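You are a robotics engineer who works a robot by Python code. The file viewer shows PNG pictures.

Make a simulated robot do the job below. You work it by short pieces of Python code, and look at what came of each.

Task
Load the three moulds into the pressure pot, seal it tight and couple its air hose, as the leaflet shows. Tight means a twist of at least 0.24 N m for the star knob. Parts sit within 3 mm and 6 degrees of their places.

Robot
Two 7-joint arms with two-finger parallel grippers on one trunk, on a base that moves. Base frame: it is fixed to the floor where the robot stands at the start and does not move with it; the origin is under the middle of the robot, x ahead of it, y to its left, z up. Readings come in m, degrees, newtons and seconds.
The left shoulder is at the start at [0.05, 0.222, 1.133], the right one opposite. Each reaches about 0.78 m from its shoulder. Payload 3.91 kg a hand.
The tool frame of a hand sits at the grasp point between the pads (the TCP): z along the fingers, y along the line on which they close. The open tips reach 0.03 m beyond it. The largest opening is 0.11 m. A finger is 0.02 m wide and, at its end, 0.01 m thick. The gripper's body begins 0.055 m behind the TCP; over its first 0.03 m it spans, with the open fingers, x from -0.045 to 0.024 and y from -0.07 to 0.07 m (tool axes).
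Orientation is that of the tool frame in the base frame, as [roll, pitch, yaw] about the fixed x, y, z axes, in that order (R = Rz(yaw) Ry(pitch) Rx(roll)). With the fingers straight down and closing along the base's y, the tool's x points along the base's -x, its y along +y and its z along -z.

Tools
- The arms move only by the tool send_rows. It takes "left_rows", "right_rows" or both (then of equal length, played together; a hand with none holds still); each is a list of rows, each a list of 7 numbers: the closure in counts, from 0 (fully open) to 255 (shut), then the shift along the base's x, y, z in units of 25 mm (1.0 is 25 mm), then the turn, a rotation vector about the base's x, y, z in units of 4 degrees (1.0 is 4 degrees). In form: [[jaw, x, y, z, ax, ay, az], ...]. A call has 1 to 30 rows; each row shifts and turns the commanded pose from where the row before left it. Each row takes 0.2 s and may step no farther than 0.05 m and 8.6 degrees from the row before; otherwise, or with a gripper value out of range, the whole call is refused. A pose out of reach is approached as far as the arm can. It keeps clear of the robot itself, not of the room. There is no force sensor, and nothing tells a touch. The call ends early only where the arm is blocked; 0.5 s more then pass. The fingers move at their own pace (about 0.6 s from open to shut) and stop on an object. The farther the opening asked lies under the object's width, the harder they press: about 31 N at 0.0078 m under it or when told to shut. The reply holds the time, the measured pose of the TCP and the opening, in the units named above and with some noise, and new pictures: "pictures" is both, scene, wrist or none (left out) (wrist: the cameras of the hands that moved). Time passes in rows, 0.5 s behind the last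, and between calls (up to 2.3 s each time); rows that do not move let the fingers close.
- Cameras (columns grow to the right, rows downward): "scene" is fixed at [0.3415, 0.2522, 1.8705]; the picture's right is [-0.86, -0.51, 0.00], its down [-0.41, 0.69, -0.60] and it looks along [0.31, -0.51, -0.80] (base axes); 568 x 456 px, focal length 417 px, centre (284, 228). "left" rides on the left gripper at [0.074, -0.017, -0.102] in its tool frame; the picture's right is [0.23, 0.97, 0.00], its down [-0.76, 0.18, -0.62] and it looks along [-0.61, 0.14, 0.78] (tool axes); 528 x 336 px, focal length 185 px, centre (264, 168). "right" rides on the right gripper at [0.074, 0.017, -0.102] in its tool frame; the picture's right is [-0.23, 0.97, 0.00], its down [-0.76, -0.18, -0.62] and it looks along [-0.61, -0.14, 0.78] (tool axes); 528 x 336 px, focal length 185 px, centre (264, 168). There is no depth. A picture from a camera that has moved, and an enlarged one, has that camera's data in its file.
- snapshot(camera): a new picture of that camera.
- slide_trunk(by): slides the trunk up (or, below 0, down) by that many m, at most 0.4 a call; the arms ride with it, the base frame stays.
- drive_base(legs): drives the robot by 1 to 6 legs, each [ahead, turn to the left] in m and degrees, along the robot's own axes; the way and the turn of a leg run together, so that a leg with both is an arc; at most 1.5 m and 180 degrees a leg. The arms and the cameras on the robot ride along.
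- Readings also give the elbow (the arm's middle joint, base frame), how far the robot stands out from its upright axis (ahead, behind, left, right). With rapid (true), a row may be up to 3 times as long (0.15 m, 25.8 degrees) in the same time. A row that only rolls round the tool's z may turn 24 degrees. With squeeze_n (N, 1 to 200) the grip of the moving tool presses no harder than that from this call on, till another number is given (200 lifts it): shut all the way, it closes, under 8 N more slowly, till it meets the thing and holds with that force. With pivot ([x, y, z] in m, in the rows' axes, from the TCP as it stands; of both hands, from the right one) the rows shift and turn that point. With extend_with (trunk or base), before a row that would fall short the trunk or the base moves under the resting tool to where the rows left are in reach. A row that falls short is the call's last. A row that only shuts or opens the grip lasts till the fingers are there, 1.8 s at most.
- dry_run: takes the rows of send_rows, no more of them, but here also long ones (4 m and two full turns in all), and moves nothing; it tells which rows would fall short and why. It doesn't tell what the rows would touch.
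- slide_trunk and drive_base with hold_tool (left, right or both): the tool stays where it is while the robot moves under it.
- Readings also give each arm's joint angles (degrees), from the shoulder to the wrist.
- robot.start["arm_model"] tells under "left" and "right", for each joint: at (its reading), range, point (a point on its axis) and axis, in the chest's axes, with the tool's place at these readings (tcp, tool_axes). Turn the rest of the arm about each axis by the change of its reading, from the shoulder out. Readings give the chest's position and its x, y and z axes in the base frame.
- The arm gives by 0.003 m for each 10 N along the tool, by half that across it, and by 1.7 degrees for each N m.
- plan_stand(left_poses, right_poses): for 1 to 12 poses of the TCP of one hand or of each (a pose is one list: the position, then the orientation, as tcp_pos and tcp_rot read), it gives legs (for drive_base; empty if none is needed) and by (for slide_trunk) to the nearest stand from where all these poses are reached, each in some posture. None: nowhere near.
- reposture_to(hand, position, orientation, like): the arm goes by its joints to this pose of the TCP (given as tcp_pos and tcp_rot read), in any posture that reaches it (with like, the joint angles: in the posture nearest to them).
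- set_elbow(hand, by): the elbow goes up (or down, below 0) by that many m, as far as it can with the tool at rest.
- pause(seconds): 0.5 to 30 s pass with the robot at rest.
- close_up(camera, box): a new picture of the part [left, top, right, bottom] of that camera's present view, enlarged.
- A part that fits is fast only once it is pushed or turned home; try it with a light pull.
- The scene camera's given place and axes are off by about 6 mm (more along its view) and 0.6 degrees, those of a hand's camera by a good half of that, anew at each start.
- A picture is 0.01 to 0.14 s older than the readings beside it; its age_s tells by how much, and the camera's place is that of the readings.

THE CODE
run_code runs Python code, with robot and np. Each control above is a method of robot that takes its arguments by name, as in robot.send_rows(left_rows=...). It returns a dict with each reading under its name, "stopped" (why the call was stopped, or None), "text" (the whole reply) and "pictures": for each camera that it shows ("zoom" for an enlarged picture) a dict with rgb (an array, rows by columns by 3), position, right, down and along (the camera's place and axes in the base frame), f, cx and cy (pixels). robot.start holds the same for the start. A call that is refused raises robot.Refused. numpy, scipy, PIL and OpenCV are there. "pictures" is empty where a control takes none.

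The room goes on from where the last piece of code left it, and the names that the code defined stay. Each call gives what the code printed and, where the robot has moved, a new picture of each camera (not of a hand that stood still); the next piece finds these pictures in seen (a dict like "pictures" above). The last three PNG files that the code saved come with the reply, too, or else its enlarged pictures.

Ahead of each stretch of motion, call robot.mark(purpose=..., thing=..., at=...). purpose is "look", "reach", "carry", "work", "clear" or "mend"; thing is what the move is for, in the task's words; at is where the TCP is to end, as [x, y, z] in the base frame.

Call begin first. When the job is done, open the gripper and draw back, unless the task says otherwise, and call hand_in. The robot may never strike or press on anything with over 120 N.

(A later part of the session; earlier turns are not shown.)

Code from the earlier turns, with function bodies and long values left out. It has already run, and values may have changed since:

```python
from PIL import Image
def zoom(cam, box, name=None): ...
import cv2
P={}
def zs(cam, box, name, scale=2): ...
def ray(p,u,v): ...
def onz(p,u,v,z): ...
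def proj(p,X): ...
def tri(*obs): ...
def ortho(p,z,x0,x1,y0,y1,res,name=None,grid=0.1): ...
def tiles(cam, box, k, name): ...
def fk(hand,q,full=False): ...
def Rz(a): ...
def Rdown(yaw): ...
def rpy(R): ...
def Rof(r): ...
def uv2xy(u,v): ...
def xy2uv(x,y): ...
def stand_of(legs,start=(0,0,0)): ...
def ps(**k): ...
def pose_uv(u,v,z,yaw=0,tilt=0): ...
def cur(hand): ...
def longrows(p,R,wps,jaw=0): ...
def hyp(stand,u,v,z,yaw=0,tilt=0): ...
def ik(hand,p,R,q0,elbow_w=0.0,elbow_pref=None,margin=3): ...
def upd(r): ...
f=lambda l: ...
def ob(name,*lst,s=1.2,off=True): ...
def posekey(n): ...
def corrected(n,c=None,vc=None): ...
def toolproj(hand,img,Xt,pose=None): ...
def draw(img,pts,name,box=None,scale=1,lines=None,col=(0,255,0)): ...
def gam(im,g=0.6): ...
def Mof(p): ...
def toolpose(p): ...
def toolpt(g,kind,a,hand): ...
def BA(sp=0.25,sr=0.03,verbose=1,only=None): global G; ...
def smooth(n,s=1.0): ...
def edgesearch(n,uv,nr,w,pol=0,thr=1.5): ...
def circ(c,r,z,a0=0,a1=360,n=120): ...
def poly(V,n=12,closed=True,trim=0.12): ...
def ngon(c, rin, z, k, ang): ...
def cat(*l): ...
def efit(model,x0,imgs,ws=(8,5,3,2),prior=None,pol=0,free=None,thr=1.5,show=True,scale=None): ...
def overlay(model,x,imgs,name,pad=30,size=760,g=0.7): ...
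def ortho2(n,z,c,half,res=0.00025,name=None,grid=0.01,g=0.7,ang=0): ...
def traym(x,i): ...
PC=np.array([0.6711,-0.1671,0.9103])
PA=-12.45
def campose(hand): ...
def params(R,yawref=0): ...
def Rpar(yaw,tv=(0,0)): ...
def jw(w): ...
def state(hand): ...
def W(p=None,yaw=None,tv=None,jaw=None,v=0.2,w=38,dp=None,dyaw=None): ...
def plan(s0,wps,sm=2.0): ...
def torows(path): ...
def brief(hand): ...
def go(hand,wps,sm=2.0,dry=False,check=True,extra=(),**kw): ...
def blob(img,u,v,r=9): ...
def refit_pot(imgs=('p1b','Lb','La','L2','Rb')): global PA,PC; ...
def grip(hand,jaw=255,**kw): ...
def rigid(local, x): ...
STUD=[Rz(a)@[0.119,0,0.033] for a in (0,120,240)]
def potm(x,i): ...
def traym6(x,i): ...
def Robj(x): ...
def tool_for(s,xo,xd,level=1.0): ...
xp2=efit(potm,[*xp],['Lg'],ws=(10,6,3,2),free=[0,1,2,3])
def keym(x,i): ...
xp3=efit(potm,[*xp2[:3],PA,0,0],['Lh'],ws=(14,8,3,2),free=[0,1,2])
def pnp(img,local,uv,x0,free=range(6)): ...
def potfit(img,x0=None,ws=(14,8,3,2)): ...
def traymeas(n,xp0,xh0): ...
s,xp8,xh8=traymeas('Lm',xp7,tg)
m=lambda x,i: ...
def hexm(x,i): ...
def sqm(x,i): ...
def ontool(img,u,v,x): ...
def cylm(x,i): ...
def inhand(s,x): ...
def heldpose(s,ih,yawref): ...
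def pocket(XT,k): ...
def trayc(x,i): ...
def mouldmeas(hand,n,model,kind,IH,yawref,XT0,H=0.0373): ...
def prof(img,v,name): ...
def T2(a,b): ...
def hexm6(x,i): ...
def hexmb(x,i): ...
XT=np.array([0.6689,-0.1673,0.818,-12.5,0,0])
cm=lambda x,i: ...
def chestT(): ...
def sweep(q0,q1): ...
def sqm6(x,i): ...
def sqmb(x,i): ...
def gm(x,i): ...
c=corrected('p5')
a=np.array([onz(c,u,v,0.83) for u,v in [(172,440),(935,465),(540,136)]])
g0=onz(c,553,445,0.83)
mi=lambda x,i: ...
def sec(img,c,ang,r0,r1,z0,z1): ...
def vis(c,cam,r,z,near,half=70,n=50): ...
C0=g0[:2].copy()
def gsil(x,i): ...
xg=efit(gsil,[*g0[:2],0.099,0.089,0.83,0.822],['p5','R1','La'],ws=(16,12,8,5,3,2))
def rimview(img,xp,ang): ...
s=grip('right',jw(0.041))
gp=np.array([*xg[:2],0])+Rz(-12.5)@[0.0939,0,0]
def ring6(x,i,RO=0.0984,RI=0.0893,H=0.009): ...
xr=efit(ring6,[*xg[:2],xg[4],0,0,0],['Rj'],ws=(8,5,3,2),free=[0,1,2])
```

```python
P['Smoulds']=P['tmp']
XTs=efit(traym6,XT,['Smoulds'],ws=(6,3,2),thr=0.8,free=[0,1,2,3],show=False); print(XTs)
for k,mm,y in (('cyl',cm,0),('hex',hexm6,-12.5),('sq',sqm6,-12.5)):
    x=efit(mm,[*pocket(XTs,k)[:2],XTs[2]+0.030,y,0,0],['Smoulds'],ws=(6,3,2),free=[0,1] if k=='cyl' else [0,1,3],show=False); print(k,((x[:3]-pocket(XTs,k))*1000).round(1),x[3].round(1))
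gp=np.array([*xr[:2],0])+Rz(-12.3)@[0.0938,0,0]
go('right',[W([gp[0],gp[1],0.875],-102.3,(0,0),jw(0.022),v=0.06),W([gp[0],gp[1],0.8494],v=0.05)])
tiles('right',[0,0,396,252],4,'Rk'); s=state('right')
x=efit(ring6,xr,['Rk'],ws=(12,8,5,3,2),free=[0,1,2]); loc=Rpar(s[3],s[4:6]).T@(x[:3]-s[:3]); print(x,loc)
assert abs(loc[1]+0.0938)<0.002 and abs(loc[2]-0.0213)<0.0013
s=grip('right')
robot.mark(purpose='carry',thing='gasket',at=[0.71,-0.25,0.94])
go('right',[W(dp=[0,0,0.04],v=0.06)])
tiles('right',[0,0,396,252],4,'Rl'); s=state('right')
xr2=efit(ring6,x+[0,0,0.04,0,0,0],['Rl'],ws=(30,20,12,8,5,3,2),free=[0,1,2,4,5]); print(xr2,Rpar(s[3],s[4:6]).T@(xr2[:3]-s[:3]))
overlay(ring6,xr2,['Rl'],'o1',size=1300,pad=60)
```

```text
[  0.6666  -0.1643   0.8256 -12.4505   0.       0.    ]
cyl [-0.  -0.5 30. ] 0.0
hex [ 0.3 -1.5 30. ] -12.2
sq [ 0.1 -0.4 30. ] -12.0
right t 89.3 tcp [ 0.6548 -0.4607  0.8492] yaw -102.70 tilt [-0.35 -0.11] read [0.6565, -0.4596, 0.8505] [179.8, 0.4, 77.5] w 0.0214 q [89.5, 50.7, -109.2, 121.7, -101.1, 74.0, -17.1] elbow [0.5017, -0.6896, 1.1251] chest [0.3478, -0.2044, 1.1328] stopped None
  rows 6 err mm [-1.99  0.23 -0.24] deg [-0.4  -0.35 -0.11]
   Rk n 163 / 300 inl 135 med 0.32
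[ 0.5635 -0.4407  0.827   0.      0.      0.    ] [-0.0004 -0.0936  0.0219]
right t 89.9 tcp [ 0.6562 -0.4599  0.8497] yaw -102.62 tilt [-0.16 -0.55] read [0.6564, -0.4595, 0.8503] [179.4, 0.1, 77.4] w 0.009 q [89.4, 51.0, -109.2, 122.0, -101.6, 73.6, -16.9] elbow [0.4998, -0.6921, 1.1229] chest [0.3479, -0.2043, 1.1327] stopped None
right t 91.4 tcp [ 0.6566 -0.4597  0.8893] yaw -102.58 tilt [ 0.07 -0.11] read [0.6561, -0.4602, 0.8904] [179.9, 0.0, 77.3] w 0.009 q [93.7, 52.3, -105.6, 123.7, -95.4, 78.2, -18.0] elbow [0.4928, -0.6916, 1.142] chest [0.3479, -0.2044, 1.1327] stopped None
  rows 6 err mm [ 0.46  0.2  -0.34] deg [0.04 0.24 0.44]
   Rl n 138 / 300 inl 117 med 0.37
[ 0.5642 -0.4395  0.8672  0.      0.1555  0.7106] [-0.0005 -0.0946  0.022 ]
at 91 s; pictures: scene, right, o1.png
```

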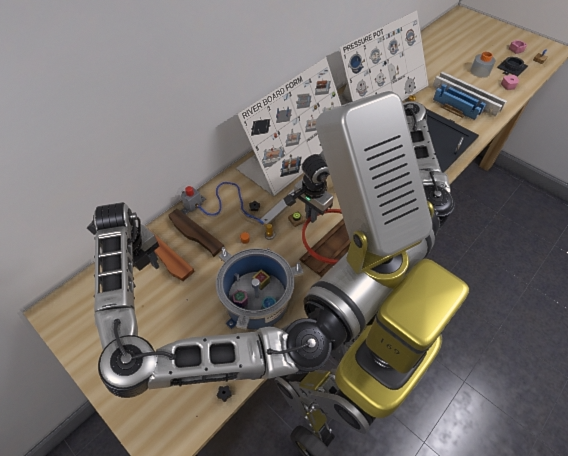

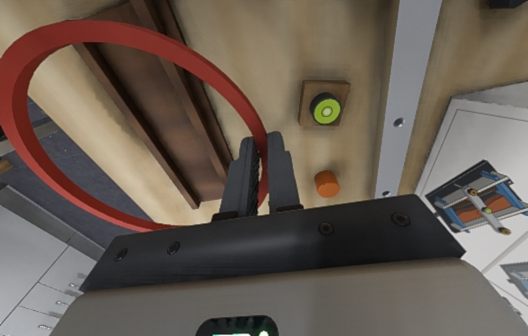

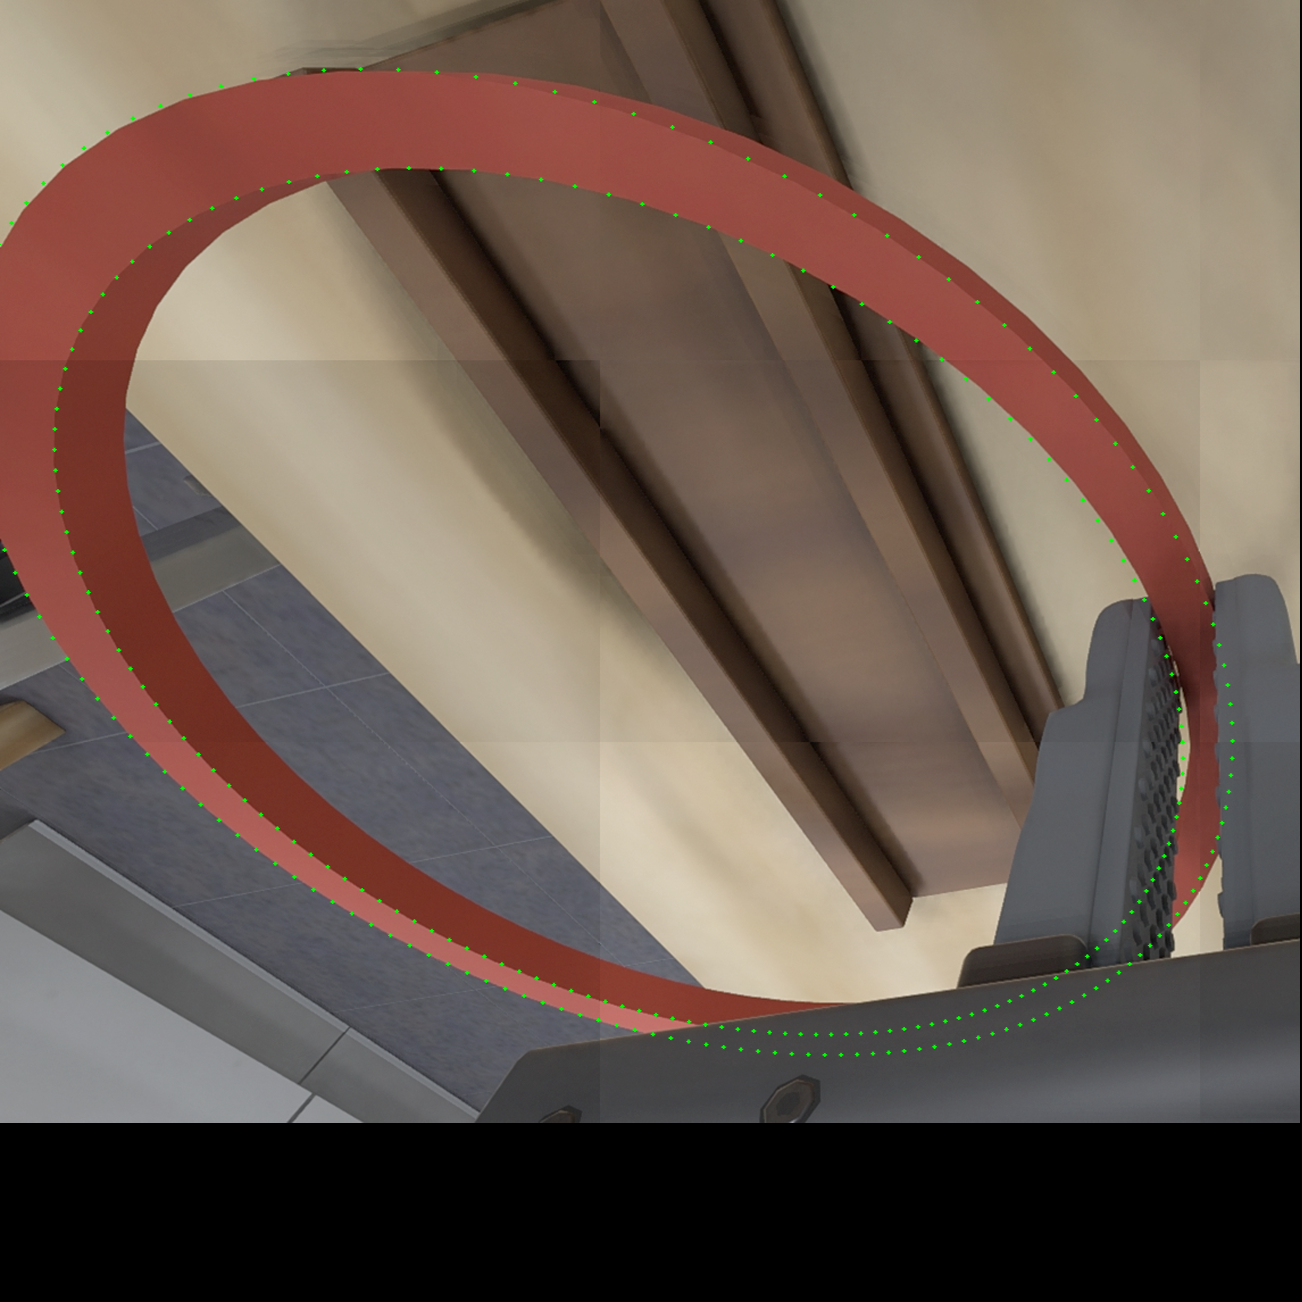

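```python
def ringsil(xref,img,RO=0.0984,RI=0.0893,H=0.009,n=180):
    cp=corrected(img)['position']-xref[:3]; a=np.radians(np.linspace(0,360,n,endpoint=False)); e=np.stack([np.cos(a),np.sin(a),0*a],1); t=np.stack([-np.sin(a),np.cos(a),0*a],1)
    d=e@cp
    Xo=e*RO+np.outer(d>RO,[0,0,-H]); Xi=e*RI+np.outer(d<RI,[0,0,-H])
    return np.vstack([Xo,Xi]),np.vstack([t,-t])
def ringfit(img,x0,free=(0,1,2,4,5),ws=(12,8,5,3,2),extra=()):
    ims=[img,*extra]; L={i:ringsil(np.array(x0),i) for i in ims}; m=lambda x,i: rigid(L[i],[x[0],x[1],x[2],0,x[4],x[5]])
    x=efit(m,x0,ims,ws=ws,free=list(free),pol=RPOL,thr=2.0); return x,m
for RPOL in ([1,-1,-0.5],[-1,1,0.5]):
    x,mm=ringfit('Rl',xr2); print(RPOL,x,Rpar(s[3],s[4:6]).T@(x[:3]-s[:3]))
```

```text
Rl n 17 / 360 inl 13 med 0.33
[1, -1, -0.5] [ 0.5648 -0.4396  0.8692  0.      1.5219  2.5721] [-0.0004 -0.0941  0.02  ]
   Rl n 149 / 360 inl 128 med 0.4
[-1, 1, 0.5] [ 0.5653 -0.4401  0.8676  0.      0.3364  0.252 ] [-0.0008 -0.0935  0.0216]
at 91 s; pictures: none, as the robot has not moved
```

```python
xr2=x; IH=inhand(s,xr2)
tp,yaw,tv=tool_for(s,xr2,[PC[0]-0.0004,PC[1],0.929,-45,0,0]); print(tp,yaw,tv)
robot.mark(purpose='carry',thing='gasket',at=list(tp-[0,0,0.01]))
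go('right',[W([s[0]+0.02,s[1]+0.02,1.005],-106,v=0.15),W([tp[0],tp[1],1.005],yaw,tv,v=0.15,w=30),W([tp[0],tp[1],0.98],v=0.1),W(tp,v=0.06)])
def ringmeas(n,yawref):
    tiles('right',[0,0,528,252],4,n); s=state('right')
    x0=heldpose(s,IH,yawref); x,m=ringfit(n,x0,ws=(8,5,3,2))
    GR=cat(circ([0,0],0.1029,0,n=200),circ([0,0],0.0848,0,n=160),*[circ(q,0.0031,q[2],n=12) for q in STUD])
    pm=lambda x,i: rigid(GR,x)
    xp=efit(pm,[*PC,PA,0,0],[n],ws=(10,6,3,2),free=[0,1,2],pol=[1,1,1] if 0 else 0)
    print('ring',x,'slip',((x-x0)*[1000,1000,1000,0,1,1]).round(1),'\npot',xp,'\nrel',((x[:3]-xp[:3])*1000).round(1))
    overlay(lambda _,i: cat(m(x,i),pm(xp,i)),None,[n],'o1',size=1500,pad=30)
    return s,x,xp
s,xr3,xp=ringmeas('Rm',-45)
```

```text
[ 0.7204 -0.2452  0.9512] -147.58242304965566 [-0.4426 -0.0711]
right t 95.1 tcp [ 0.7204 -0.2453  0.9511] yaw -147.54 tilt [-0.69 -0.13] read [0.7205, -0.2443, 0.9514] [179.2, 0.3, 32.5] w 0.009 q [102.3, 7.5, -101.6, 97.7, -79.2, 79.4, 43.1] elbow [0.6308, -0.5099, 1.1956] chest [0.3488, -0.2046, 1.1342] stopped None
  rows 17 err mm [ 0.   -0.1  -0.07] deg [ 0.05 -0.25 -0.06]
   Rm n 135 / 360 inl 118 med 0.33
   Rm n 100 / 396 inl 76 med 0.45
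ring [  0.6698  -0.167    0.9283 -44.9536  -0.3672  -0.1006] slip [ 0.1  0.2 -0.3  0.  -0.1 -0. ] 
pot [  0.6696  -0.1672   0.9125 -12.4689   0.       0.    ] 
rel [ 0.2  0.2 15.7]
at 95 s; pictures: scene, right, o1.png
```

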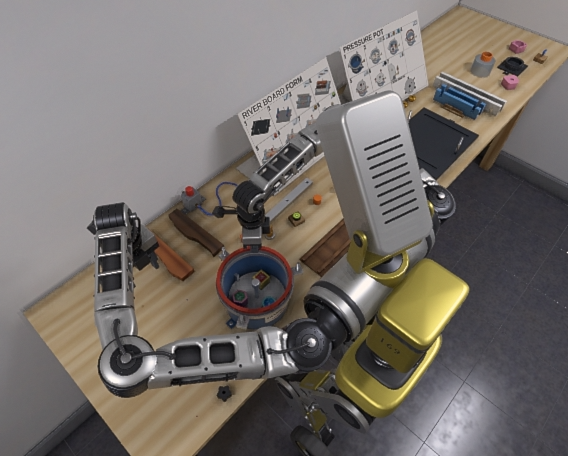

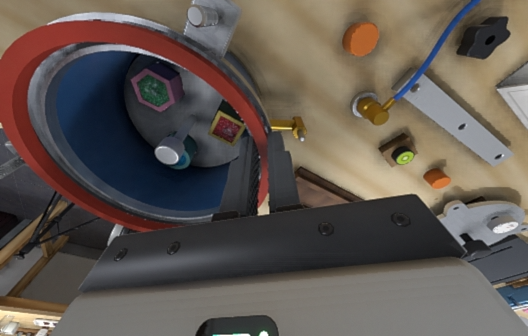

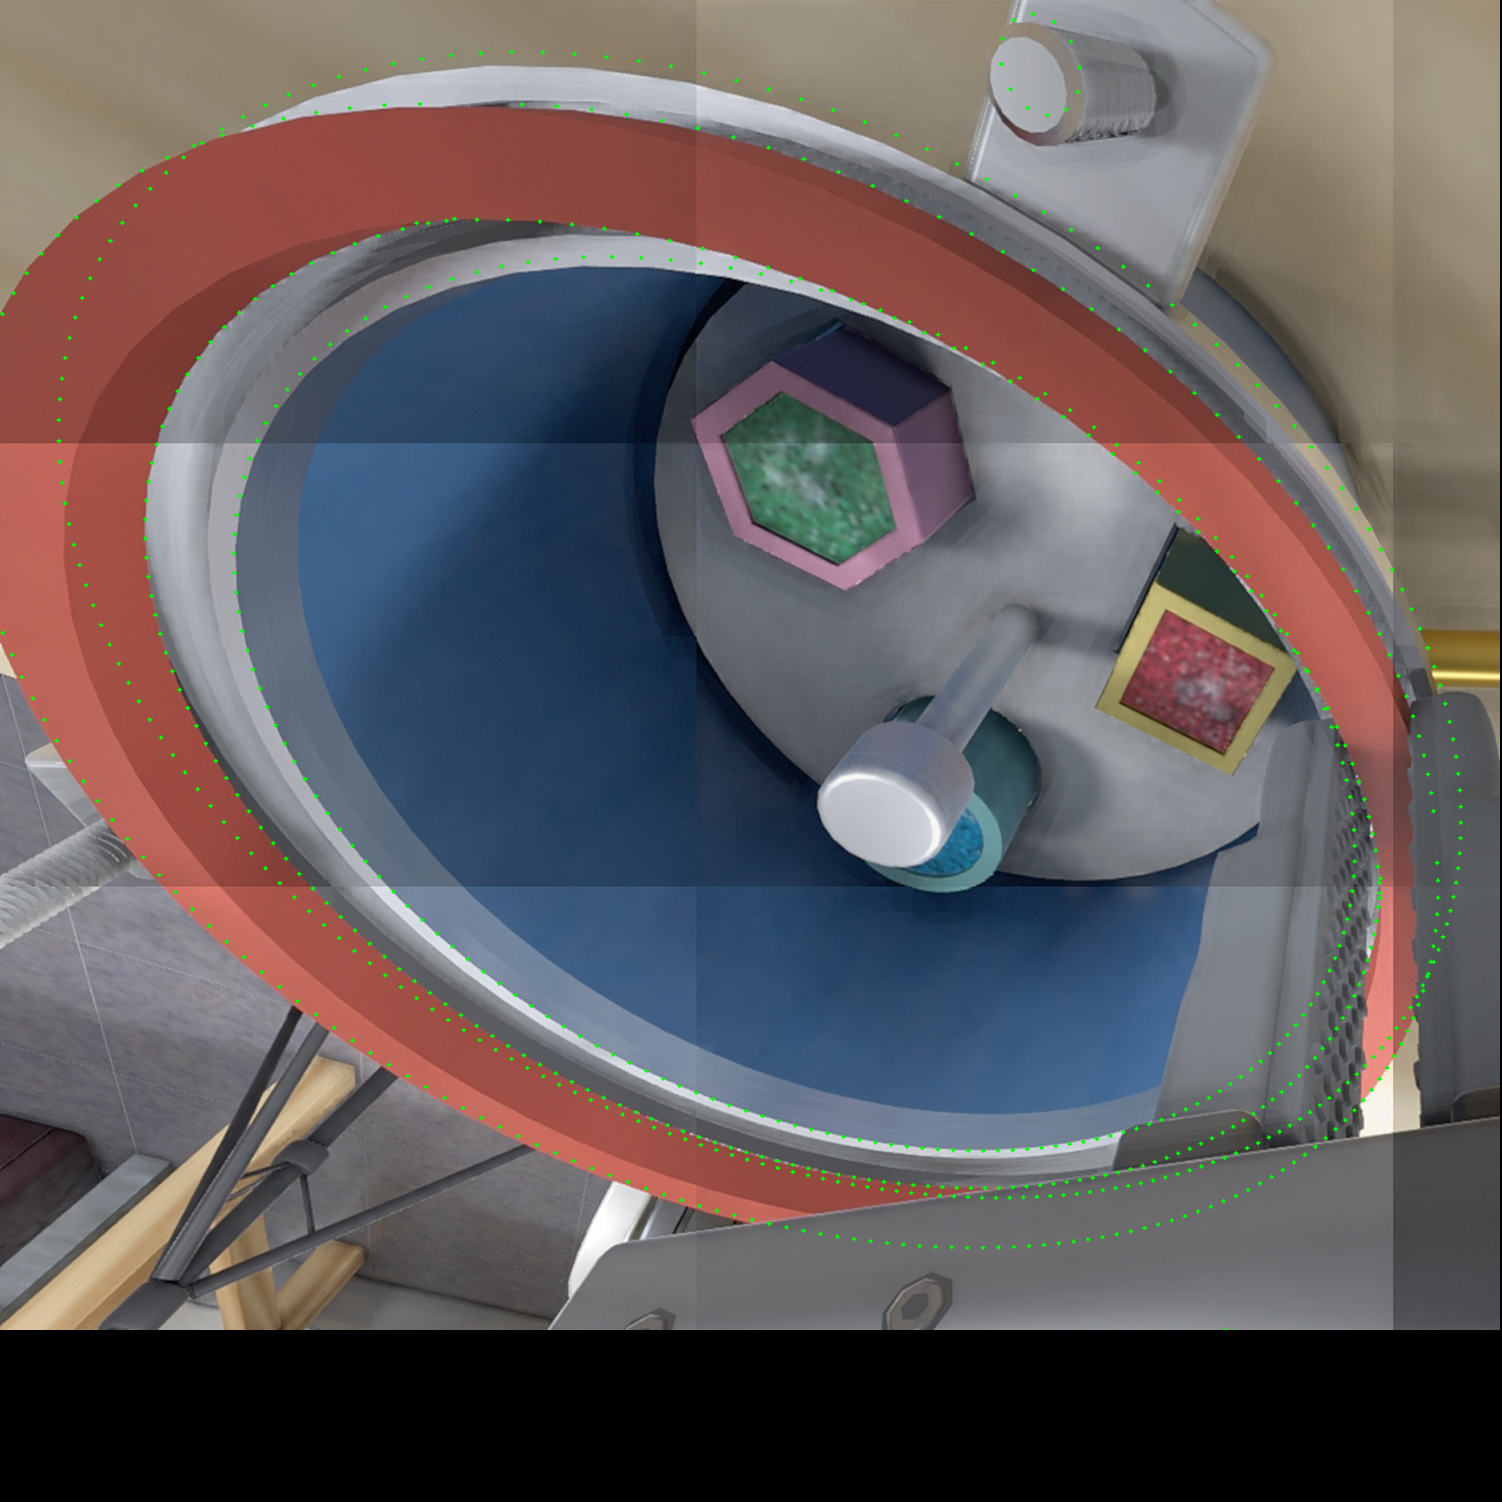

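```python
def redmask(img,d=9):
    im=P[img]['rgb'].astype(int); m=((im[...,0]>1.5*im[...,1])&(im[...,0]>1.5*im[...,2])&(im[...,0]>40)).astype(np.uint8)
    return cv2.dilate(m,np.ones((2*d+1,2*d+1),np.uint8))
def keep(local,x,img,mask):
    uv=proj(corrected(img),rigid(local,x)[0]).astype(int); H,W_=mask.shape
    ok=(uv[:,0]>=0)&(uv[:,0]<W_)&(uv[:,1]>=0)&(uv[:,1]<H); ok[ok]=mask[uv[ok,1],uv[ok,0]]==0
    return local[0][ok],local[1][ok]
GR=cat(circ([0,0],0.1029,0,n=300),circ([0,0],0.0849,0,n=240))
sc=1500/1137
xp0=np.array([*PC,PA,0,0])
def potring(img,xp0,ws=(16,12,8,5,3,2)):
    L=keep(GR,xp0,img,redmask(img,7)); pm=lambda x,i: rigid(L,x)
    return efit(pm,xp0,[img],ws=ws,free=[0,1,2],thr=3),pm
st=pnp('Rm',[STUD[0]],[np.array([1029,85])/sc],xp0,[0,1]); print('from stud',st)
xp,pm=potring('Rm',st); print(xp,((xr3[:3]-xp[:3])*1000).round(1))
overlay(lambda _,i: pm(xp,i),None,['Rm'],'o1',size=1300,pad=30)
zs('scene',[208,235,312,335],'Sg1')
xps,pms=potring('Sg1',xp0,(6,4,3,2)); xrs,ms=ringfit('Sg1',xr3,free=(0,1),ws=(8,5,3,2)); print('scene',xps,xrs)
xps=efit(pms,xp0,['Sg1'],ws=(6,4,3,2),free=[0,1],thr=3); print(xps)
overlay(lambda _,i: cat(pms(xps,i),ms(xrs,i)),None,['Sg1'],'o2',size=1100,pad=30)
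```

```text
pnp res 0.0
from stud [  0.668   -0.1663   0.912  -12.4689   0.       0.    ]
   Rm n 218 / 352 inl 206 med 0.23
[  0.6681  -0.1662   0.9114 -12.4689   0.       0.    ] [ 1.7 -0.8 16.8]
   Sg1 n 195 / 304 inl 190 med 0.16
   Sg1 n 188 / 360 inl 181 med 0.19
scene [  0.6706  -0.1675   0.9105 -12.4689   0.       0.    ] [  0.6719  -0.1681   0.9283 -44.9536  -0.3672  -0.1006]
   Sg1 n 176 / 304 inl 166 med 0.38
[  0.6701  -0.167    0.912  -12.4689   0.       0.    ]
at 95 s; pictures: o1.png, Sg1.png, o2.png
```

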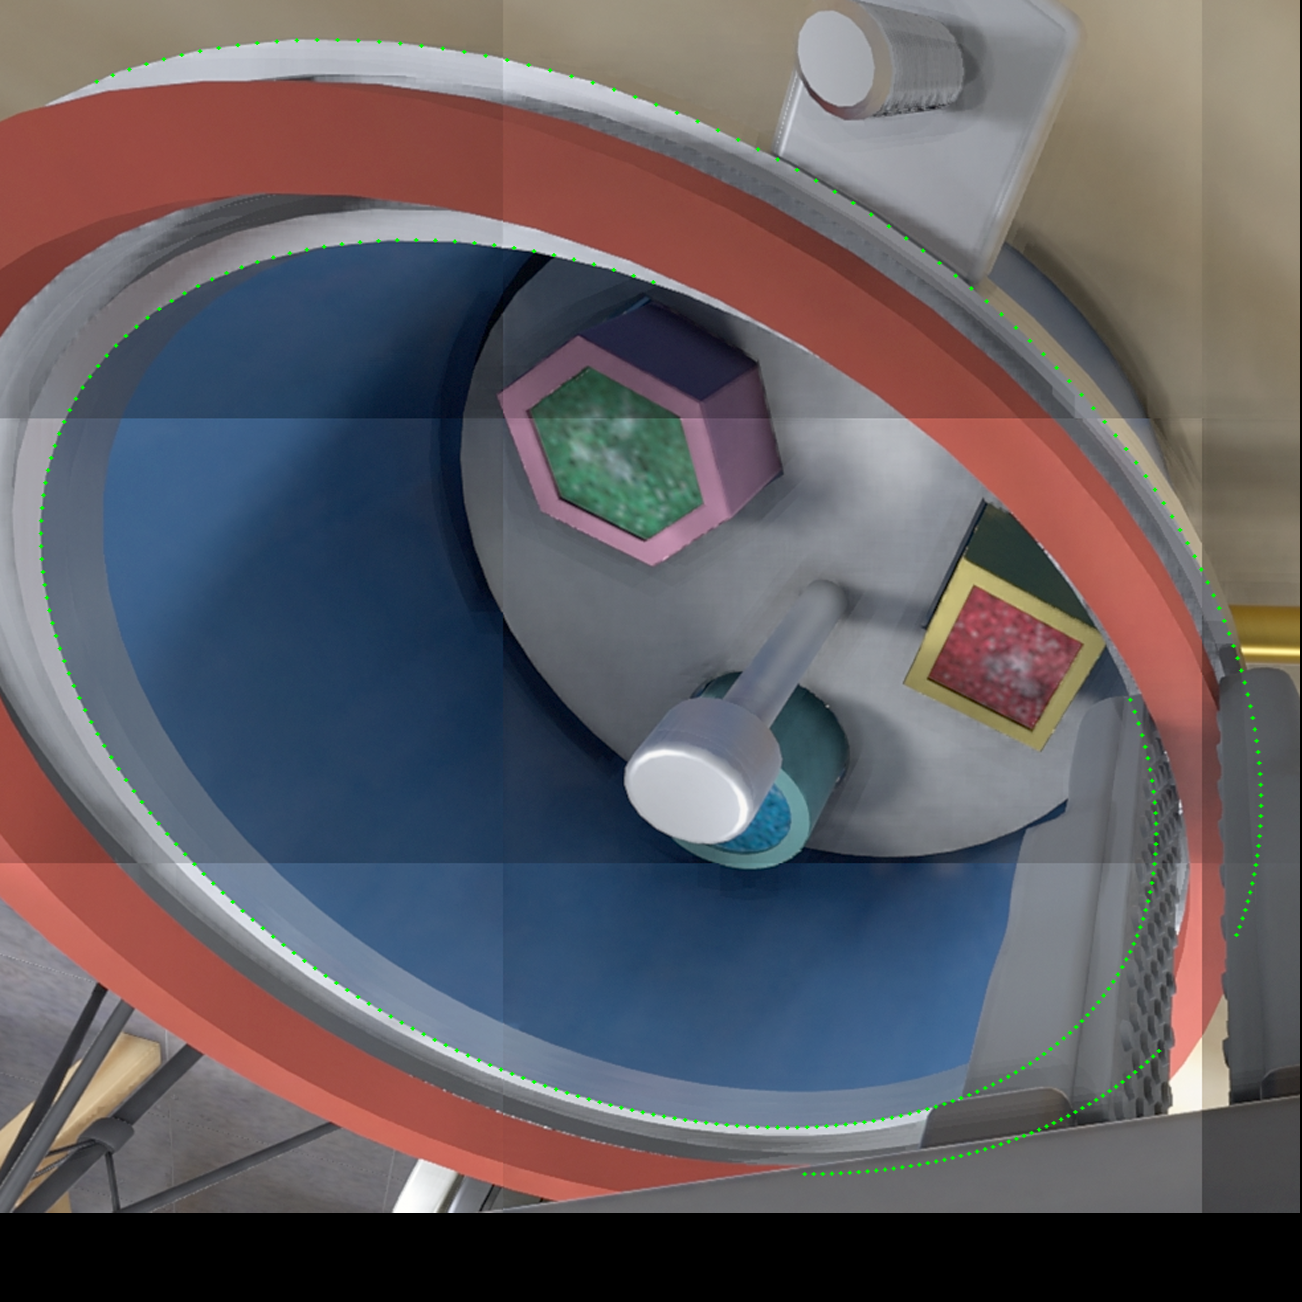

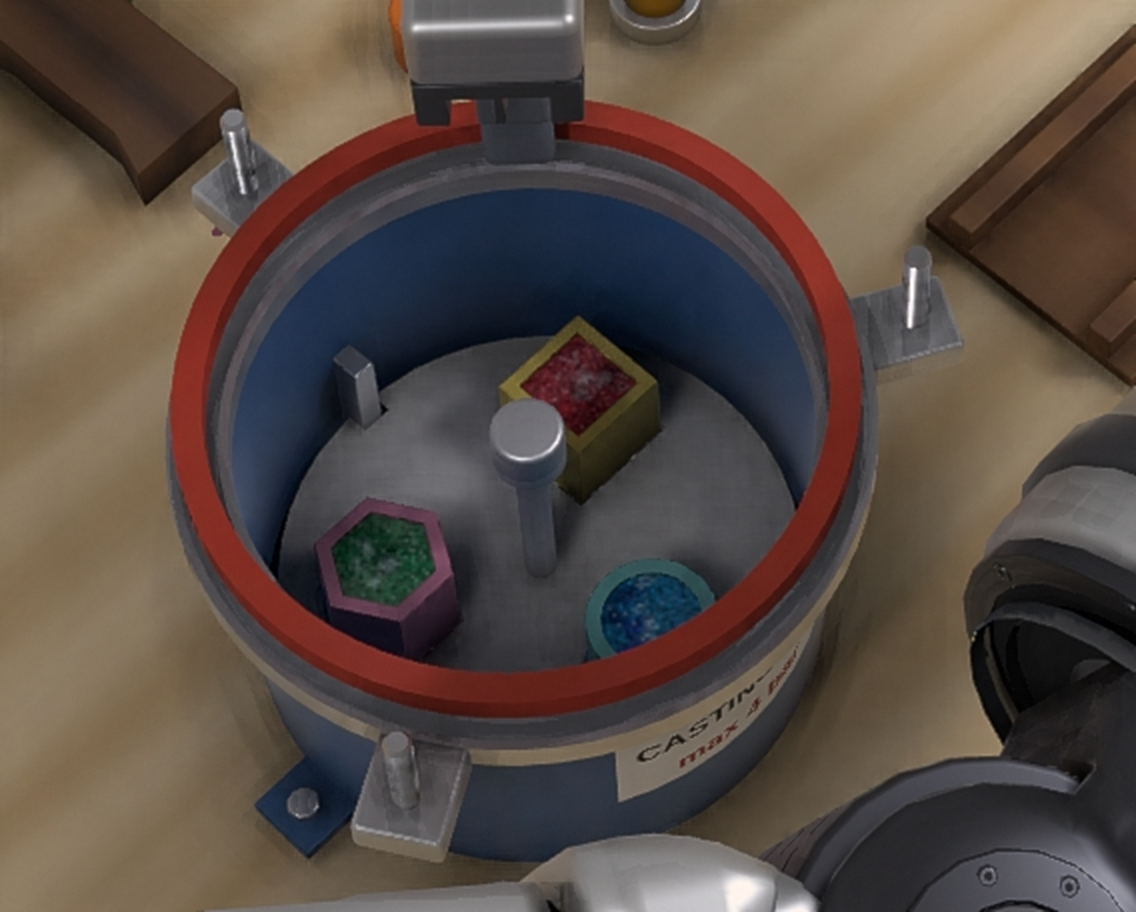

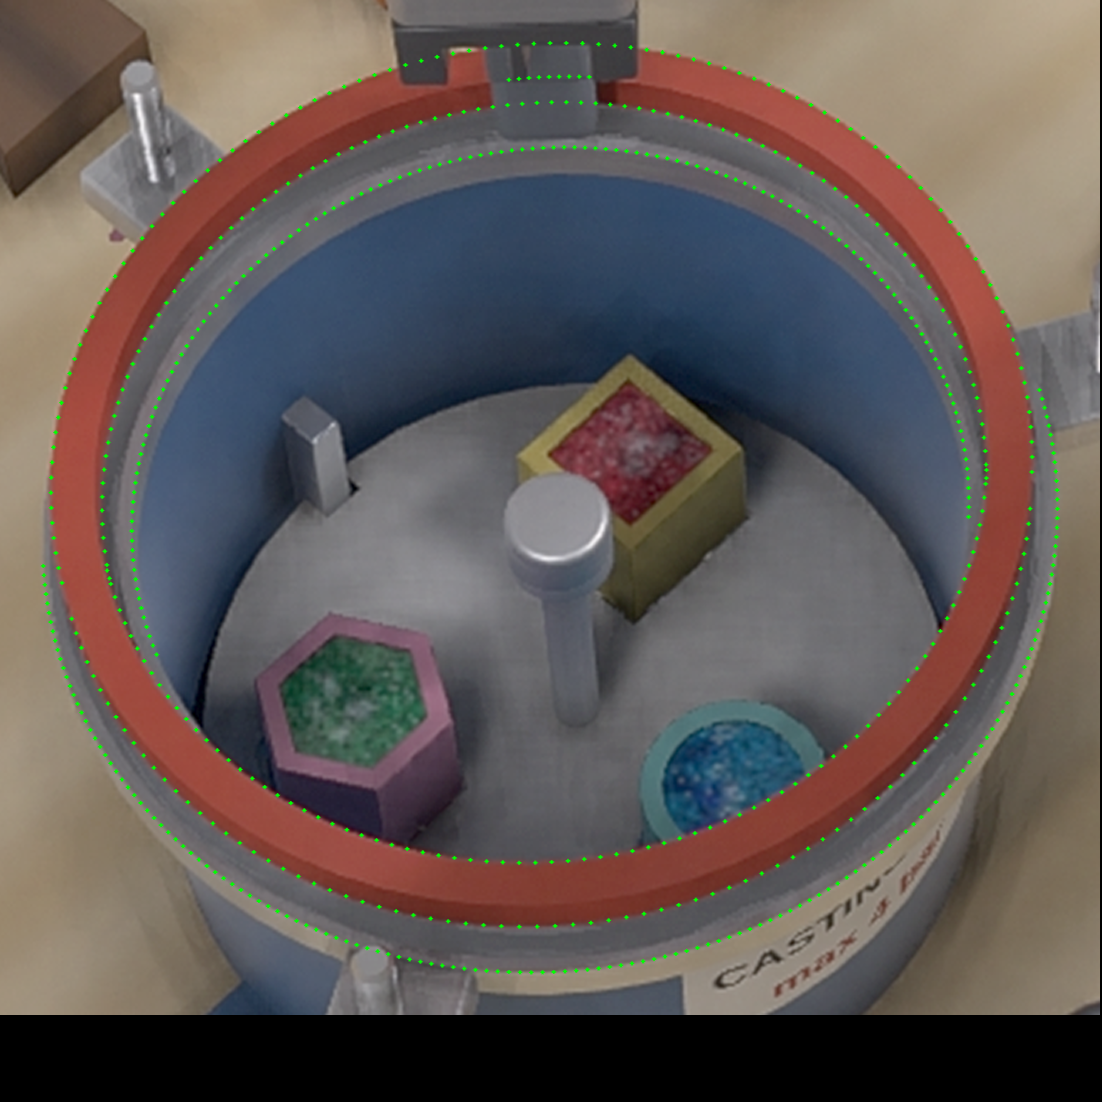

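```python
def ringmeas(n,yawref,xp0):
    tiles('right',[0,0,528,252],4,n); s=state('right')
    x0=heldpose(s,IH,yawref); x,m=ringfit(n,x0,ws=(8,5,3,2))
    xp,pm=potring(n,xp0)
    zs('scene',[208,235,312,335],n+'s'); xrs,ms=ringfit(n+'s',np.array([*PC[:2],PC[2]+x[2]-xp[2],0,x[4],x[5]]),free=(0,1),ws=(10,8,5,3,2))
    print('ring',x,'slip',((x-x0)*[1000,1000,1000,0,1,1]).round(1),'\npot',xp,'\nrel',((x[:3]-xp[:3])*1000).round(1),'scene rel',((xrs[:2]-PC[:2])*1000).round(1))
    overlay(lambda _,i: cat(m(x,i),pm(xp,i)),None,[n],'o1',size=1200,pad=30)
    return s,x,xp,x[:3]-xp[:3]
go('right',[W(dp=[-0.0016,0.0009,-0.002],v=0.012),W(dp=[0,0,-0.0045],v=0.015)],sm=1.5)
s,xr4,xp,e=ringmeas('Rn',-45,xp)
if np.linalg.norm(e[:2])<0.001:
    go('right',[W(dp=[-0.5*e[0],-0.5*e[1],-(e[2]-0.0070)],v=0.01)],sm=1.5)
    s,xr4,xp,e=ringmeas('Ro',-45,xp)
```

```text
right t 96.4 tcp [ 0.7188 -0.2452  0.9465] yaw -147.55 tilt [-0.65  0.  ] read [0.7176, -0.245, 0.9454] [179.3, 0.3, 32.6] w 0.009 q [101.8, 7.5, -102.1, 98.3, -79.9, 78.7, 43.7] elbow [0.6293, -0.5127, 1.19] chest [0.3488, -0.2046, 1.1342] stopped None
  rows 5 err mm [-0.05 -0.81  1.85] deg [-0.01  0.04  0.14]
   Rn n 176 / 360 inl 161 med 0.27
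   Rn n 195 / 335 inl 184 med 0.33
   Rns n 209 / 360 inl 198 med 0.26
ring [  0.668   -0.1668   0.9237 -44.9659  -0.3369   0.0892] slip [ 0.1  0.2 -0.3  0.  -0.1  0. ] 
pot [  0.6691  -0.1667   0.9135 -12.4689   0.       0.    ] 
rel [-1.  -0.1 10.2] scene rel [-1.  -0.2]
at 96 s; pictures: scene, right, Rns.png, o1.png
```

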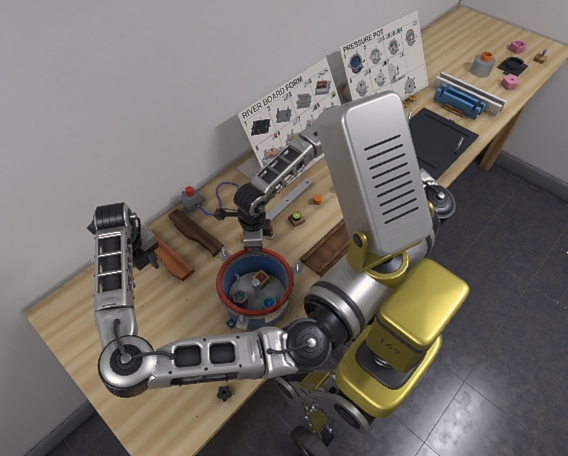

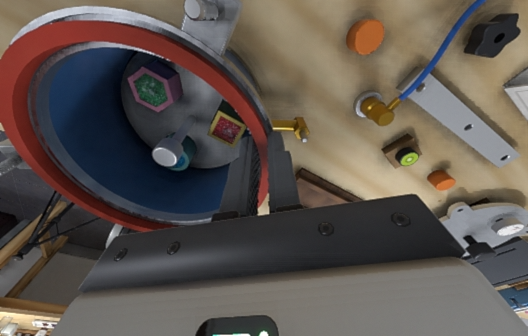

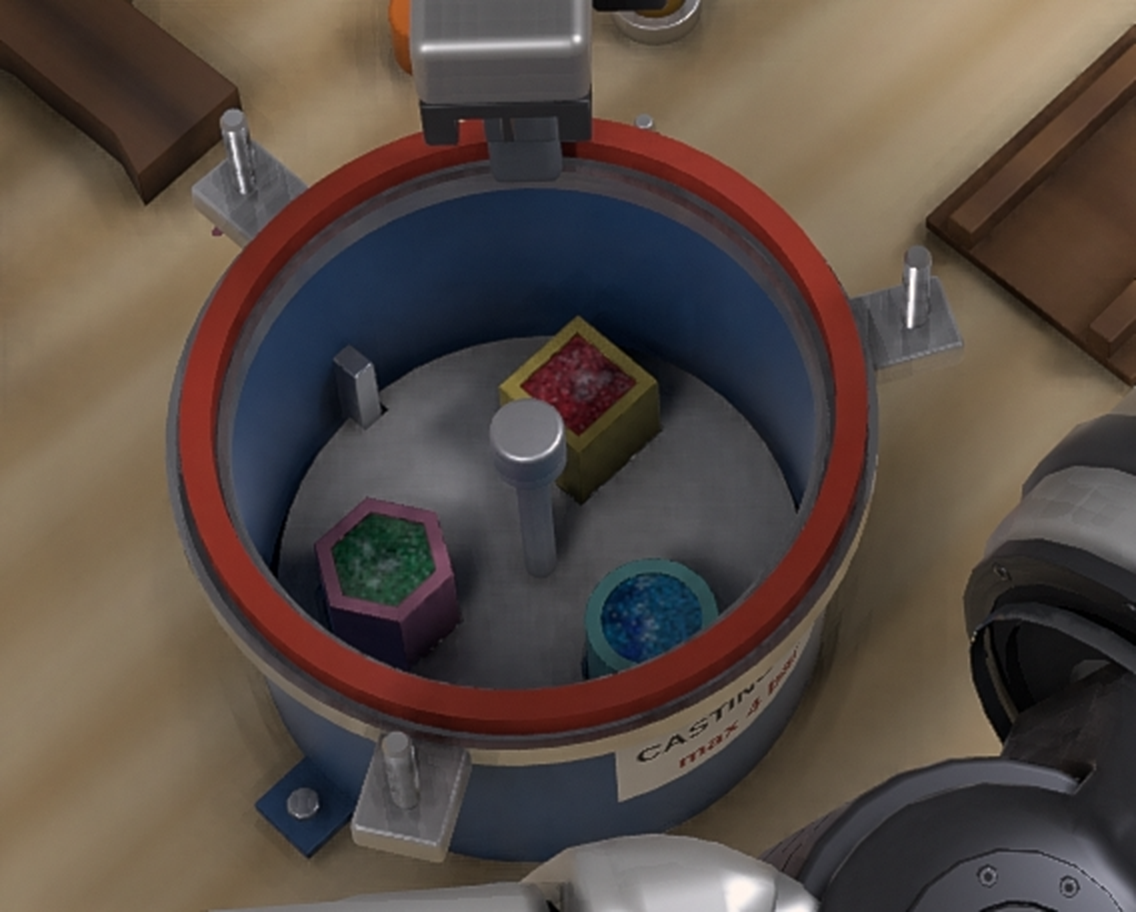

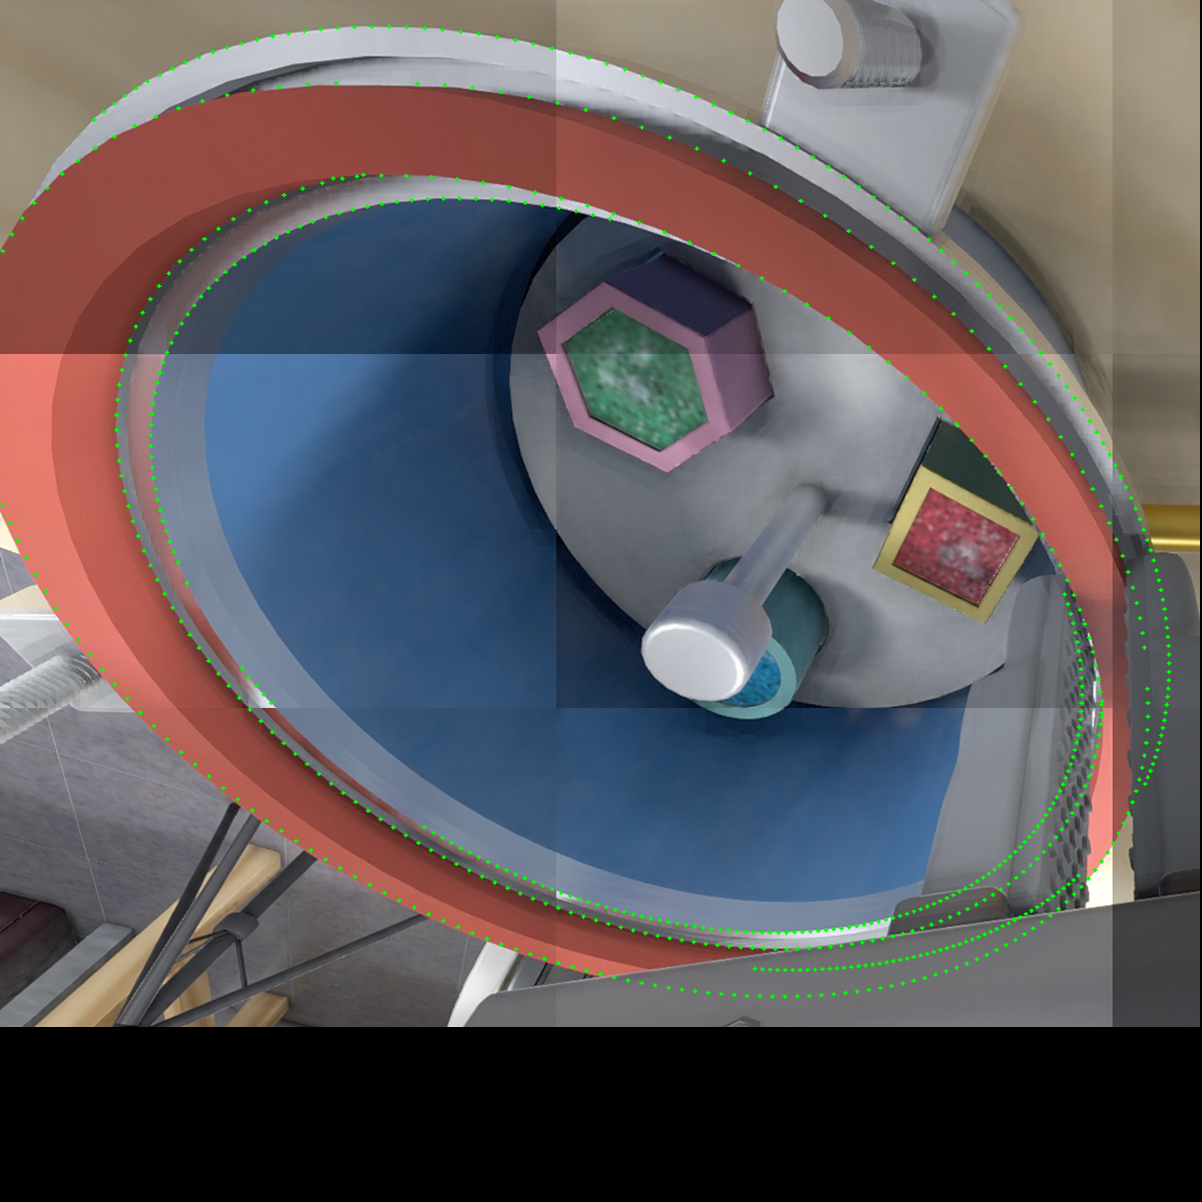

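```python
go('right',[W(dp=[0.0005,0.0001,-0.0004],v=0.004),W(dp=[0,0,-0.003],v=0.01)],sm=1.5)
s,xr4,xp,e=ringmeas('Ro',-45,xp)
```

```text
right t 97.4 tcp [ 0.7192 -0.2457  0.9405] yaw -147.57 tilt [-0.74 -0.13] read [0.7194, -0.2454, 0.9427] [179.2, 0.3, 32.6] w 0.009 q [101.5, 7.3, -102.4, 98.1, -80.3, 78.5, 43.6] elbow [0.6326, -0.514, 1.1908] chest [0.3488, -0.2046, 1.1342] stopped None
  rows 4 err mm [-0.07 -0.63 -2.63] deg [-0.03 -0.09 -0.13]
   Ro n 162 / 360 inl 131 med 0.38
   Ro n 161 / 327 inl 149 med 0.3
   Ros n 158 / 360 inl 148 med 0.39
ring [  0.6685  -0.1673   0.9178 -44.9905  -0.3487   0.2673] slip [ 0.   0.3 -0.   0.  -0.   0.3] 
pot [  0.6687  -0.1674   0.9103 -12.4689   0.       0.    ] 
rel [-0.1  0.1  7.4] scene rel [-0.2 -0. ]
at 97 s; pictures: scene, right, Ros.png, o1.png
```

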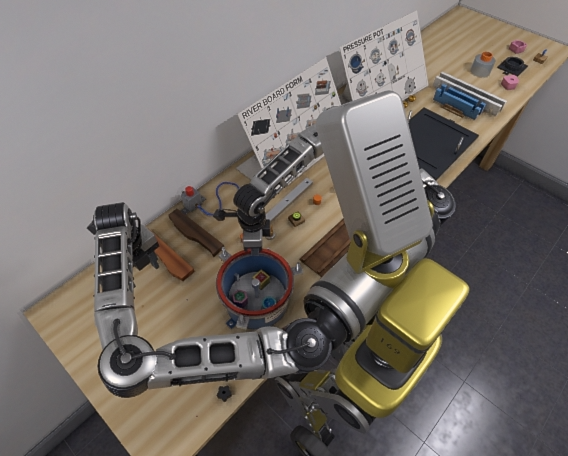

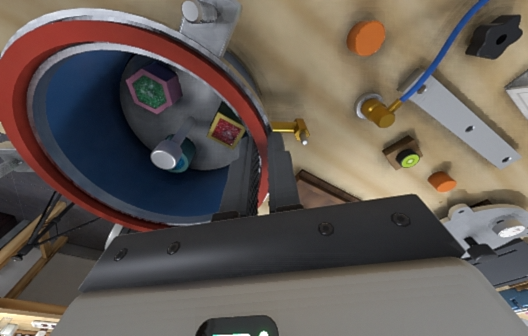

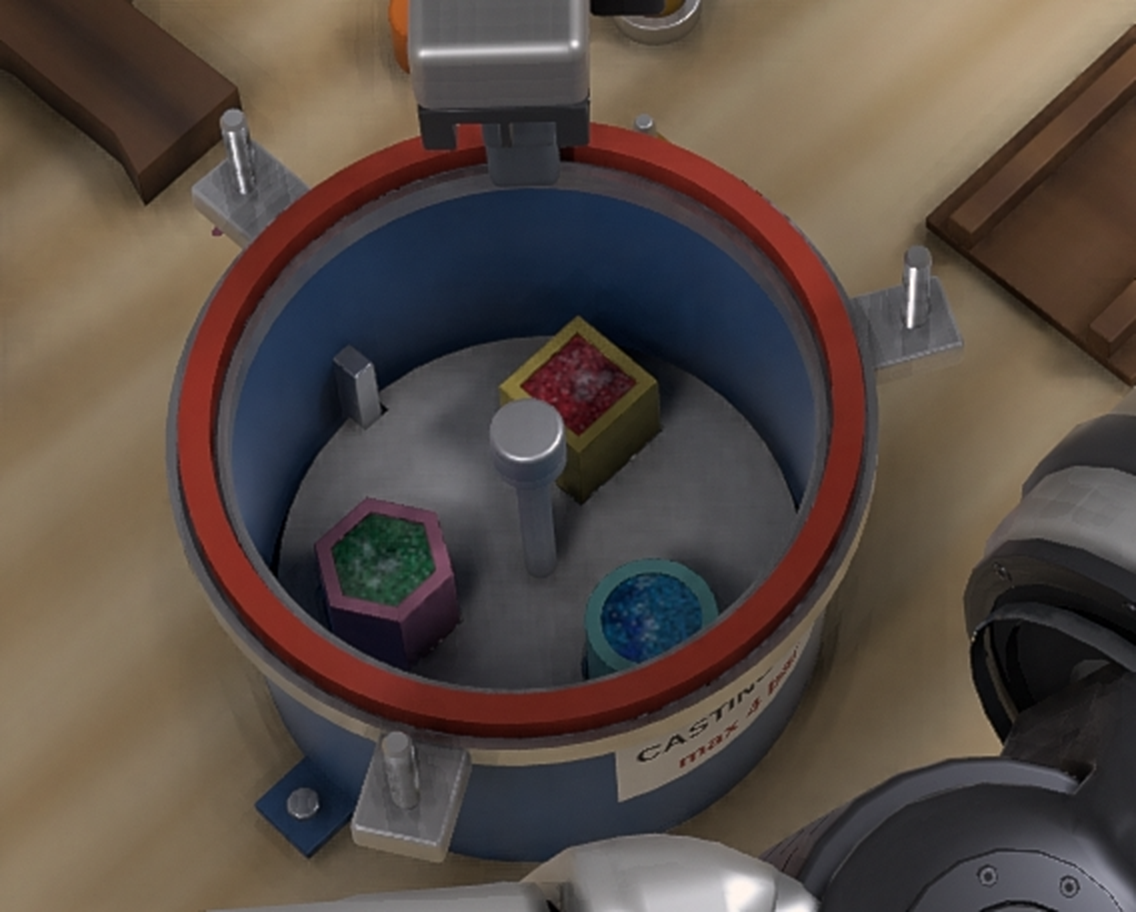

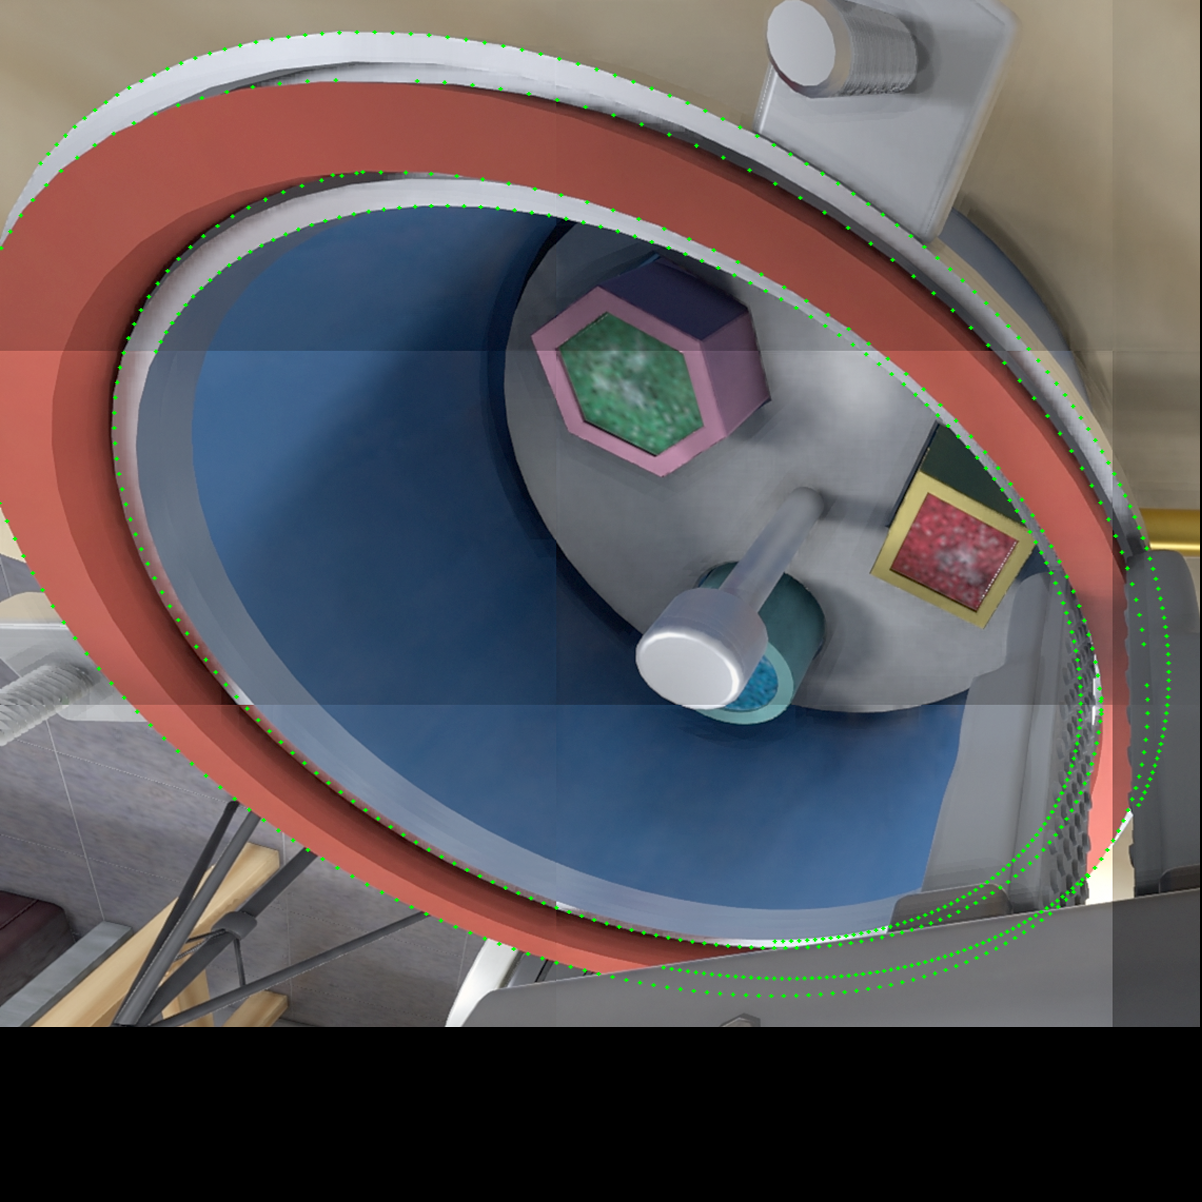

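```python
robot.mark(purpose='clear',thing='gasket',at=[s[0],s[1],0.99])
grip('right',jw(0.022))
s,xr5,xp,e=ringmeas('Rp',-45,xp)
lc=np.array([0.5925,-0.765,0])
Image.fromarray(np.hstack([ortho2(n,0.825,lc,0.15,res=0.0004,grid=0.01) for n in ('p4','Rc')])).save('o2.png')
p=zs('scene',[385,72,425,104],'tmp') 
im=np.array(Image.open('l3.png'))
src=np.float32([[621,309],[1117,35],[1160,350],[682,625]]); H=cv2.getPerspectiveTransform(src,np.float32([[0,0],[1200,0],[1200,620],[0,620]]))
Image.fromarray(cv2.warpPerspective(im,H,(1200,660),flags=cv2.INTER_CUBIC)).save('leaf_top.png')
Image.open('o1.png').save('o1.png'); Image.open('o2.png').save('o2.png'); Image.open('leaf_top.png').save('leaf_top.png')
```

```text
right t 98.0 tcp [ 0.7193 -0.2458  0.9404] yaw -147.57 tilt [-0.76 -0.15] read [0.7194, -0.2454, 0.9427] [179.2, 0.3, 32.6] w 0.0223 q [101.5, 7.3, -102.4, 98.1, -80.3, 78.5, 43.7] elbow [0.6326, -0.514, 1.1908] chest [0.3488, -0.2046, 1.1342] stopped None
   Rp n 161 / 360 inl 139 med 0.38
   Rp n 239 / 353 inl 230 med 0.33
   Rps n 106 / 360 inl 94 med 0.34
ring [  0.6685  -0.1675   0.9167 -44.991    0.6595   0.8096] slip [ 0.   0.1 -0.9  0.   1.   0.9] 
pot [  0.6687  -0.1673   0.9102 -12.4689   0.       0.    ] 
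rel [-0.2 -0.2  6.6] scene rel [-0.7  0.6]
at 98 s; pictures: scene, right, o1.png, o2.png, leaf_top.png
```

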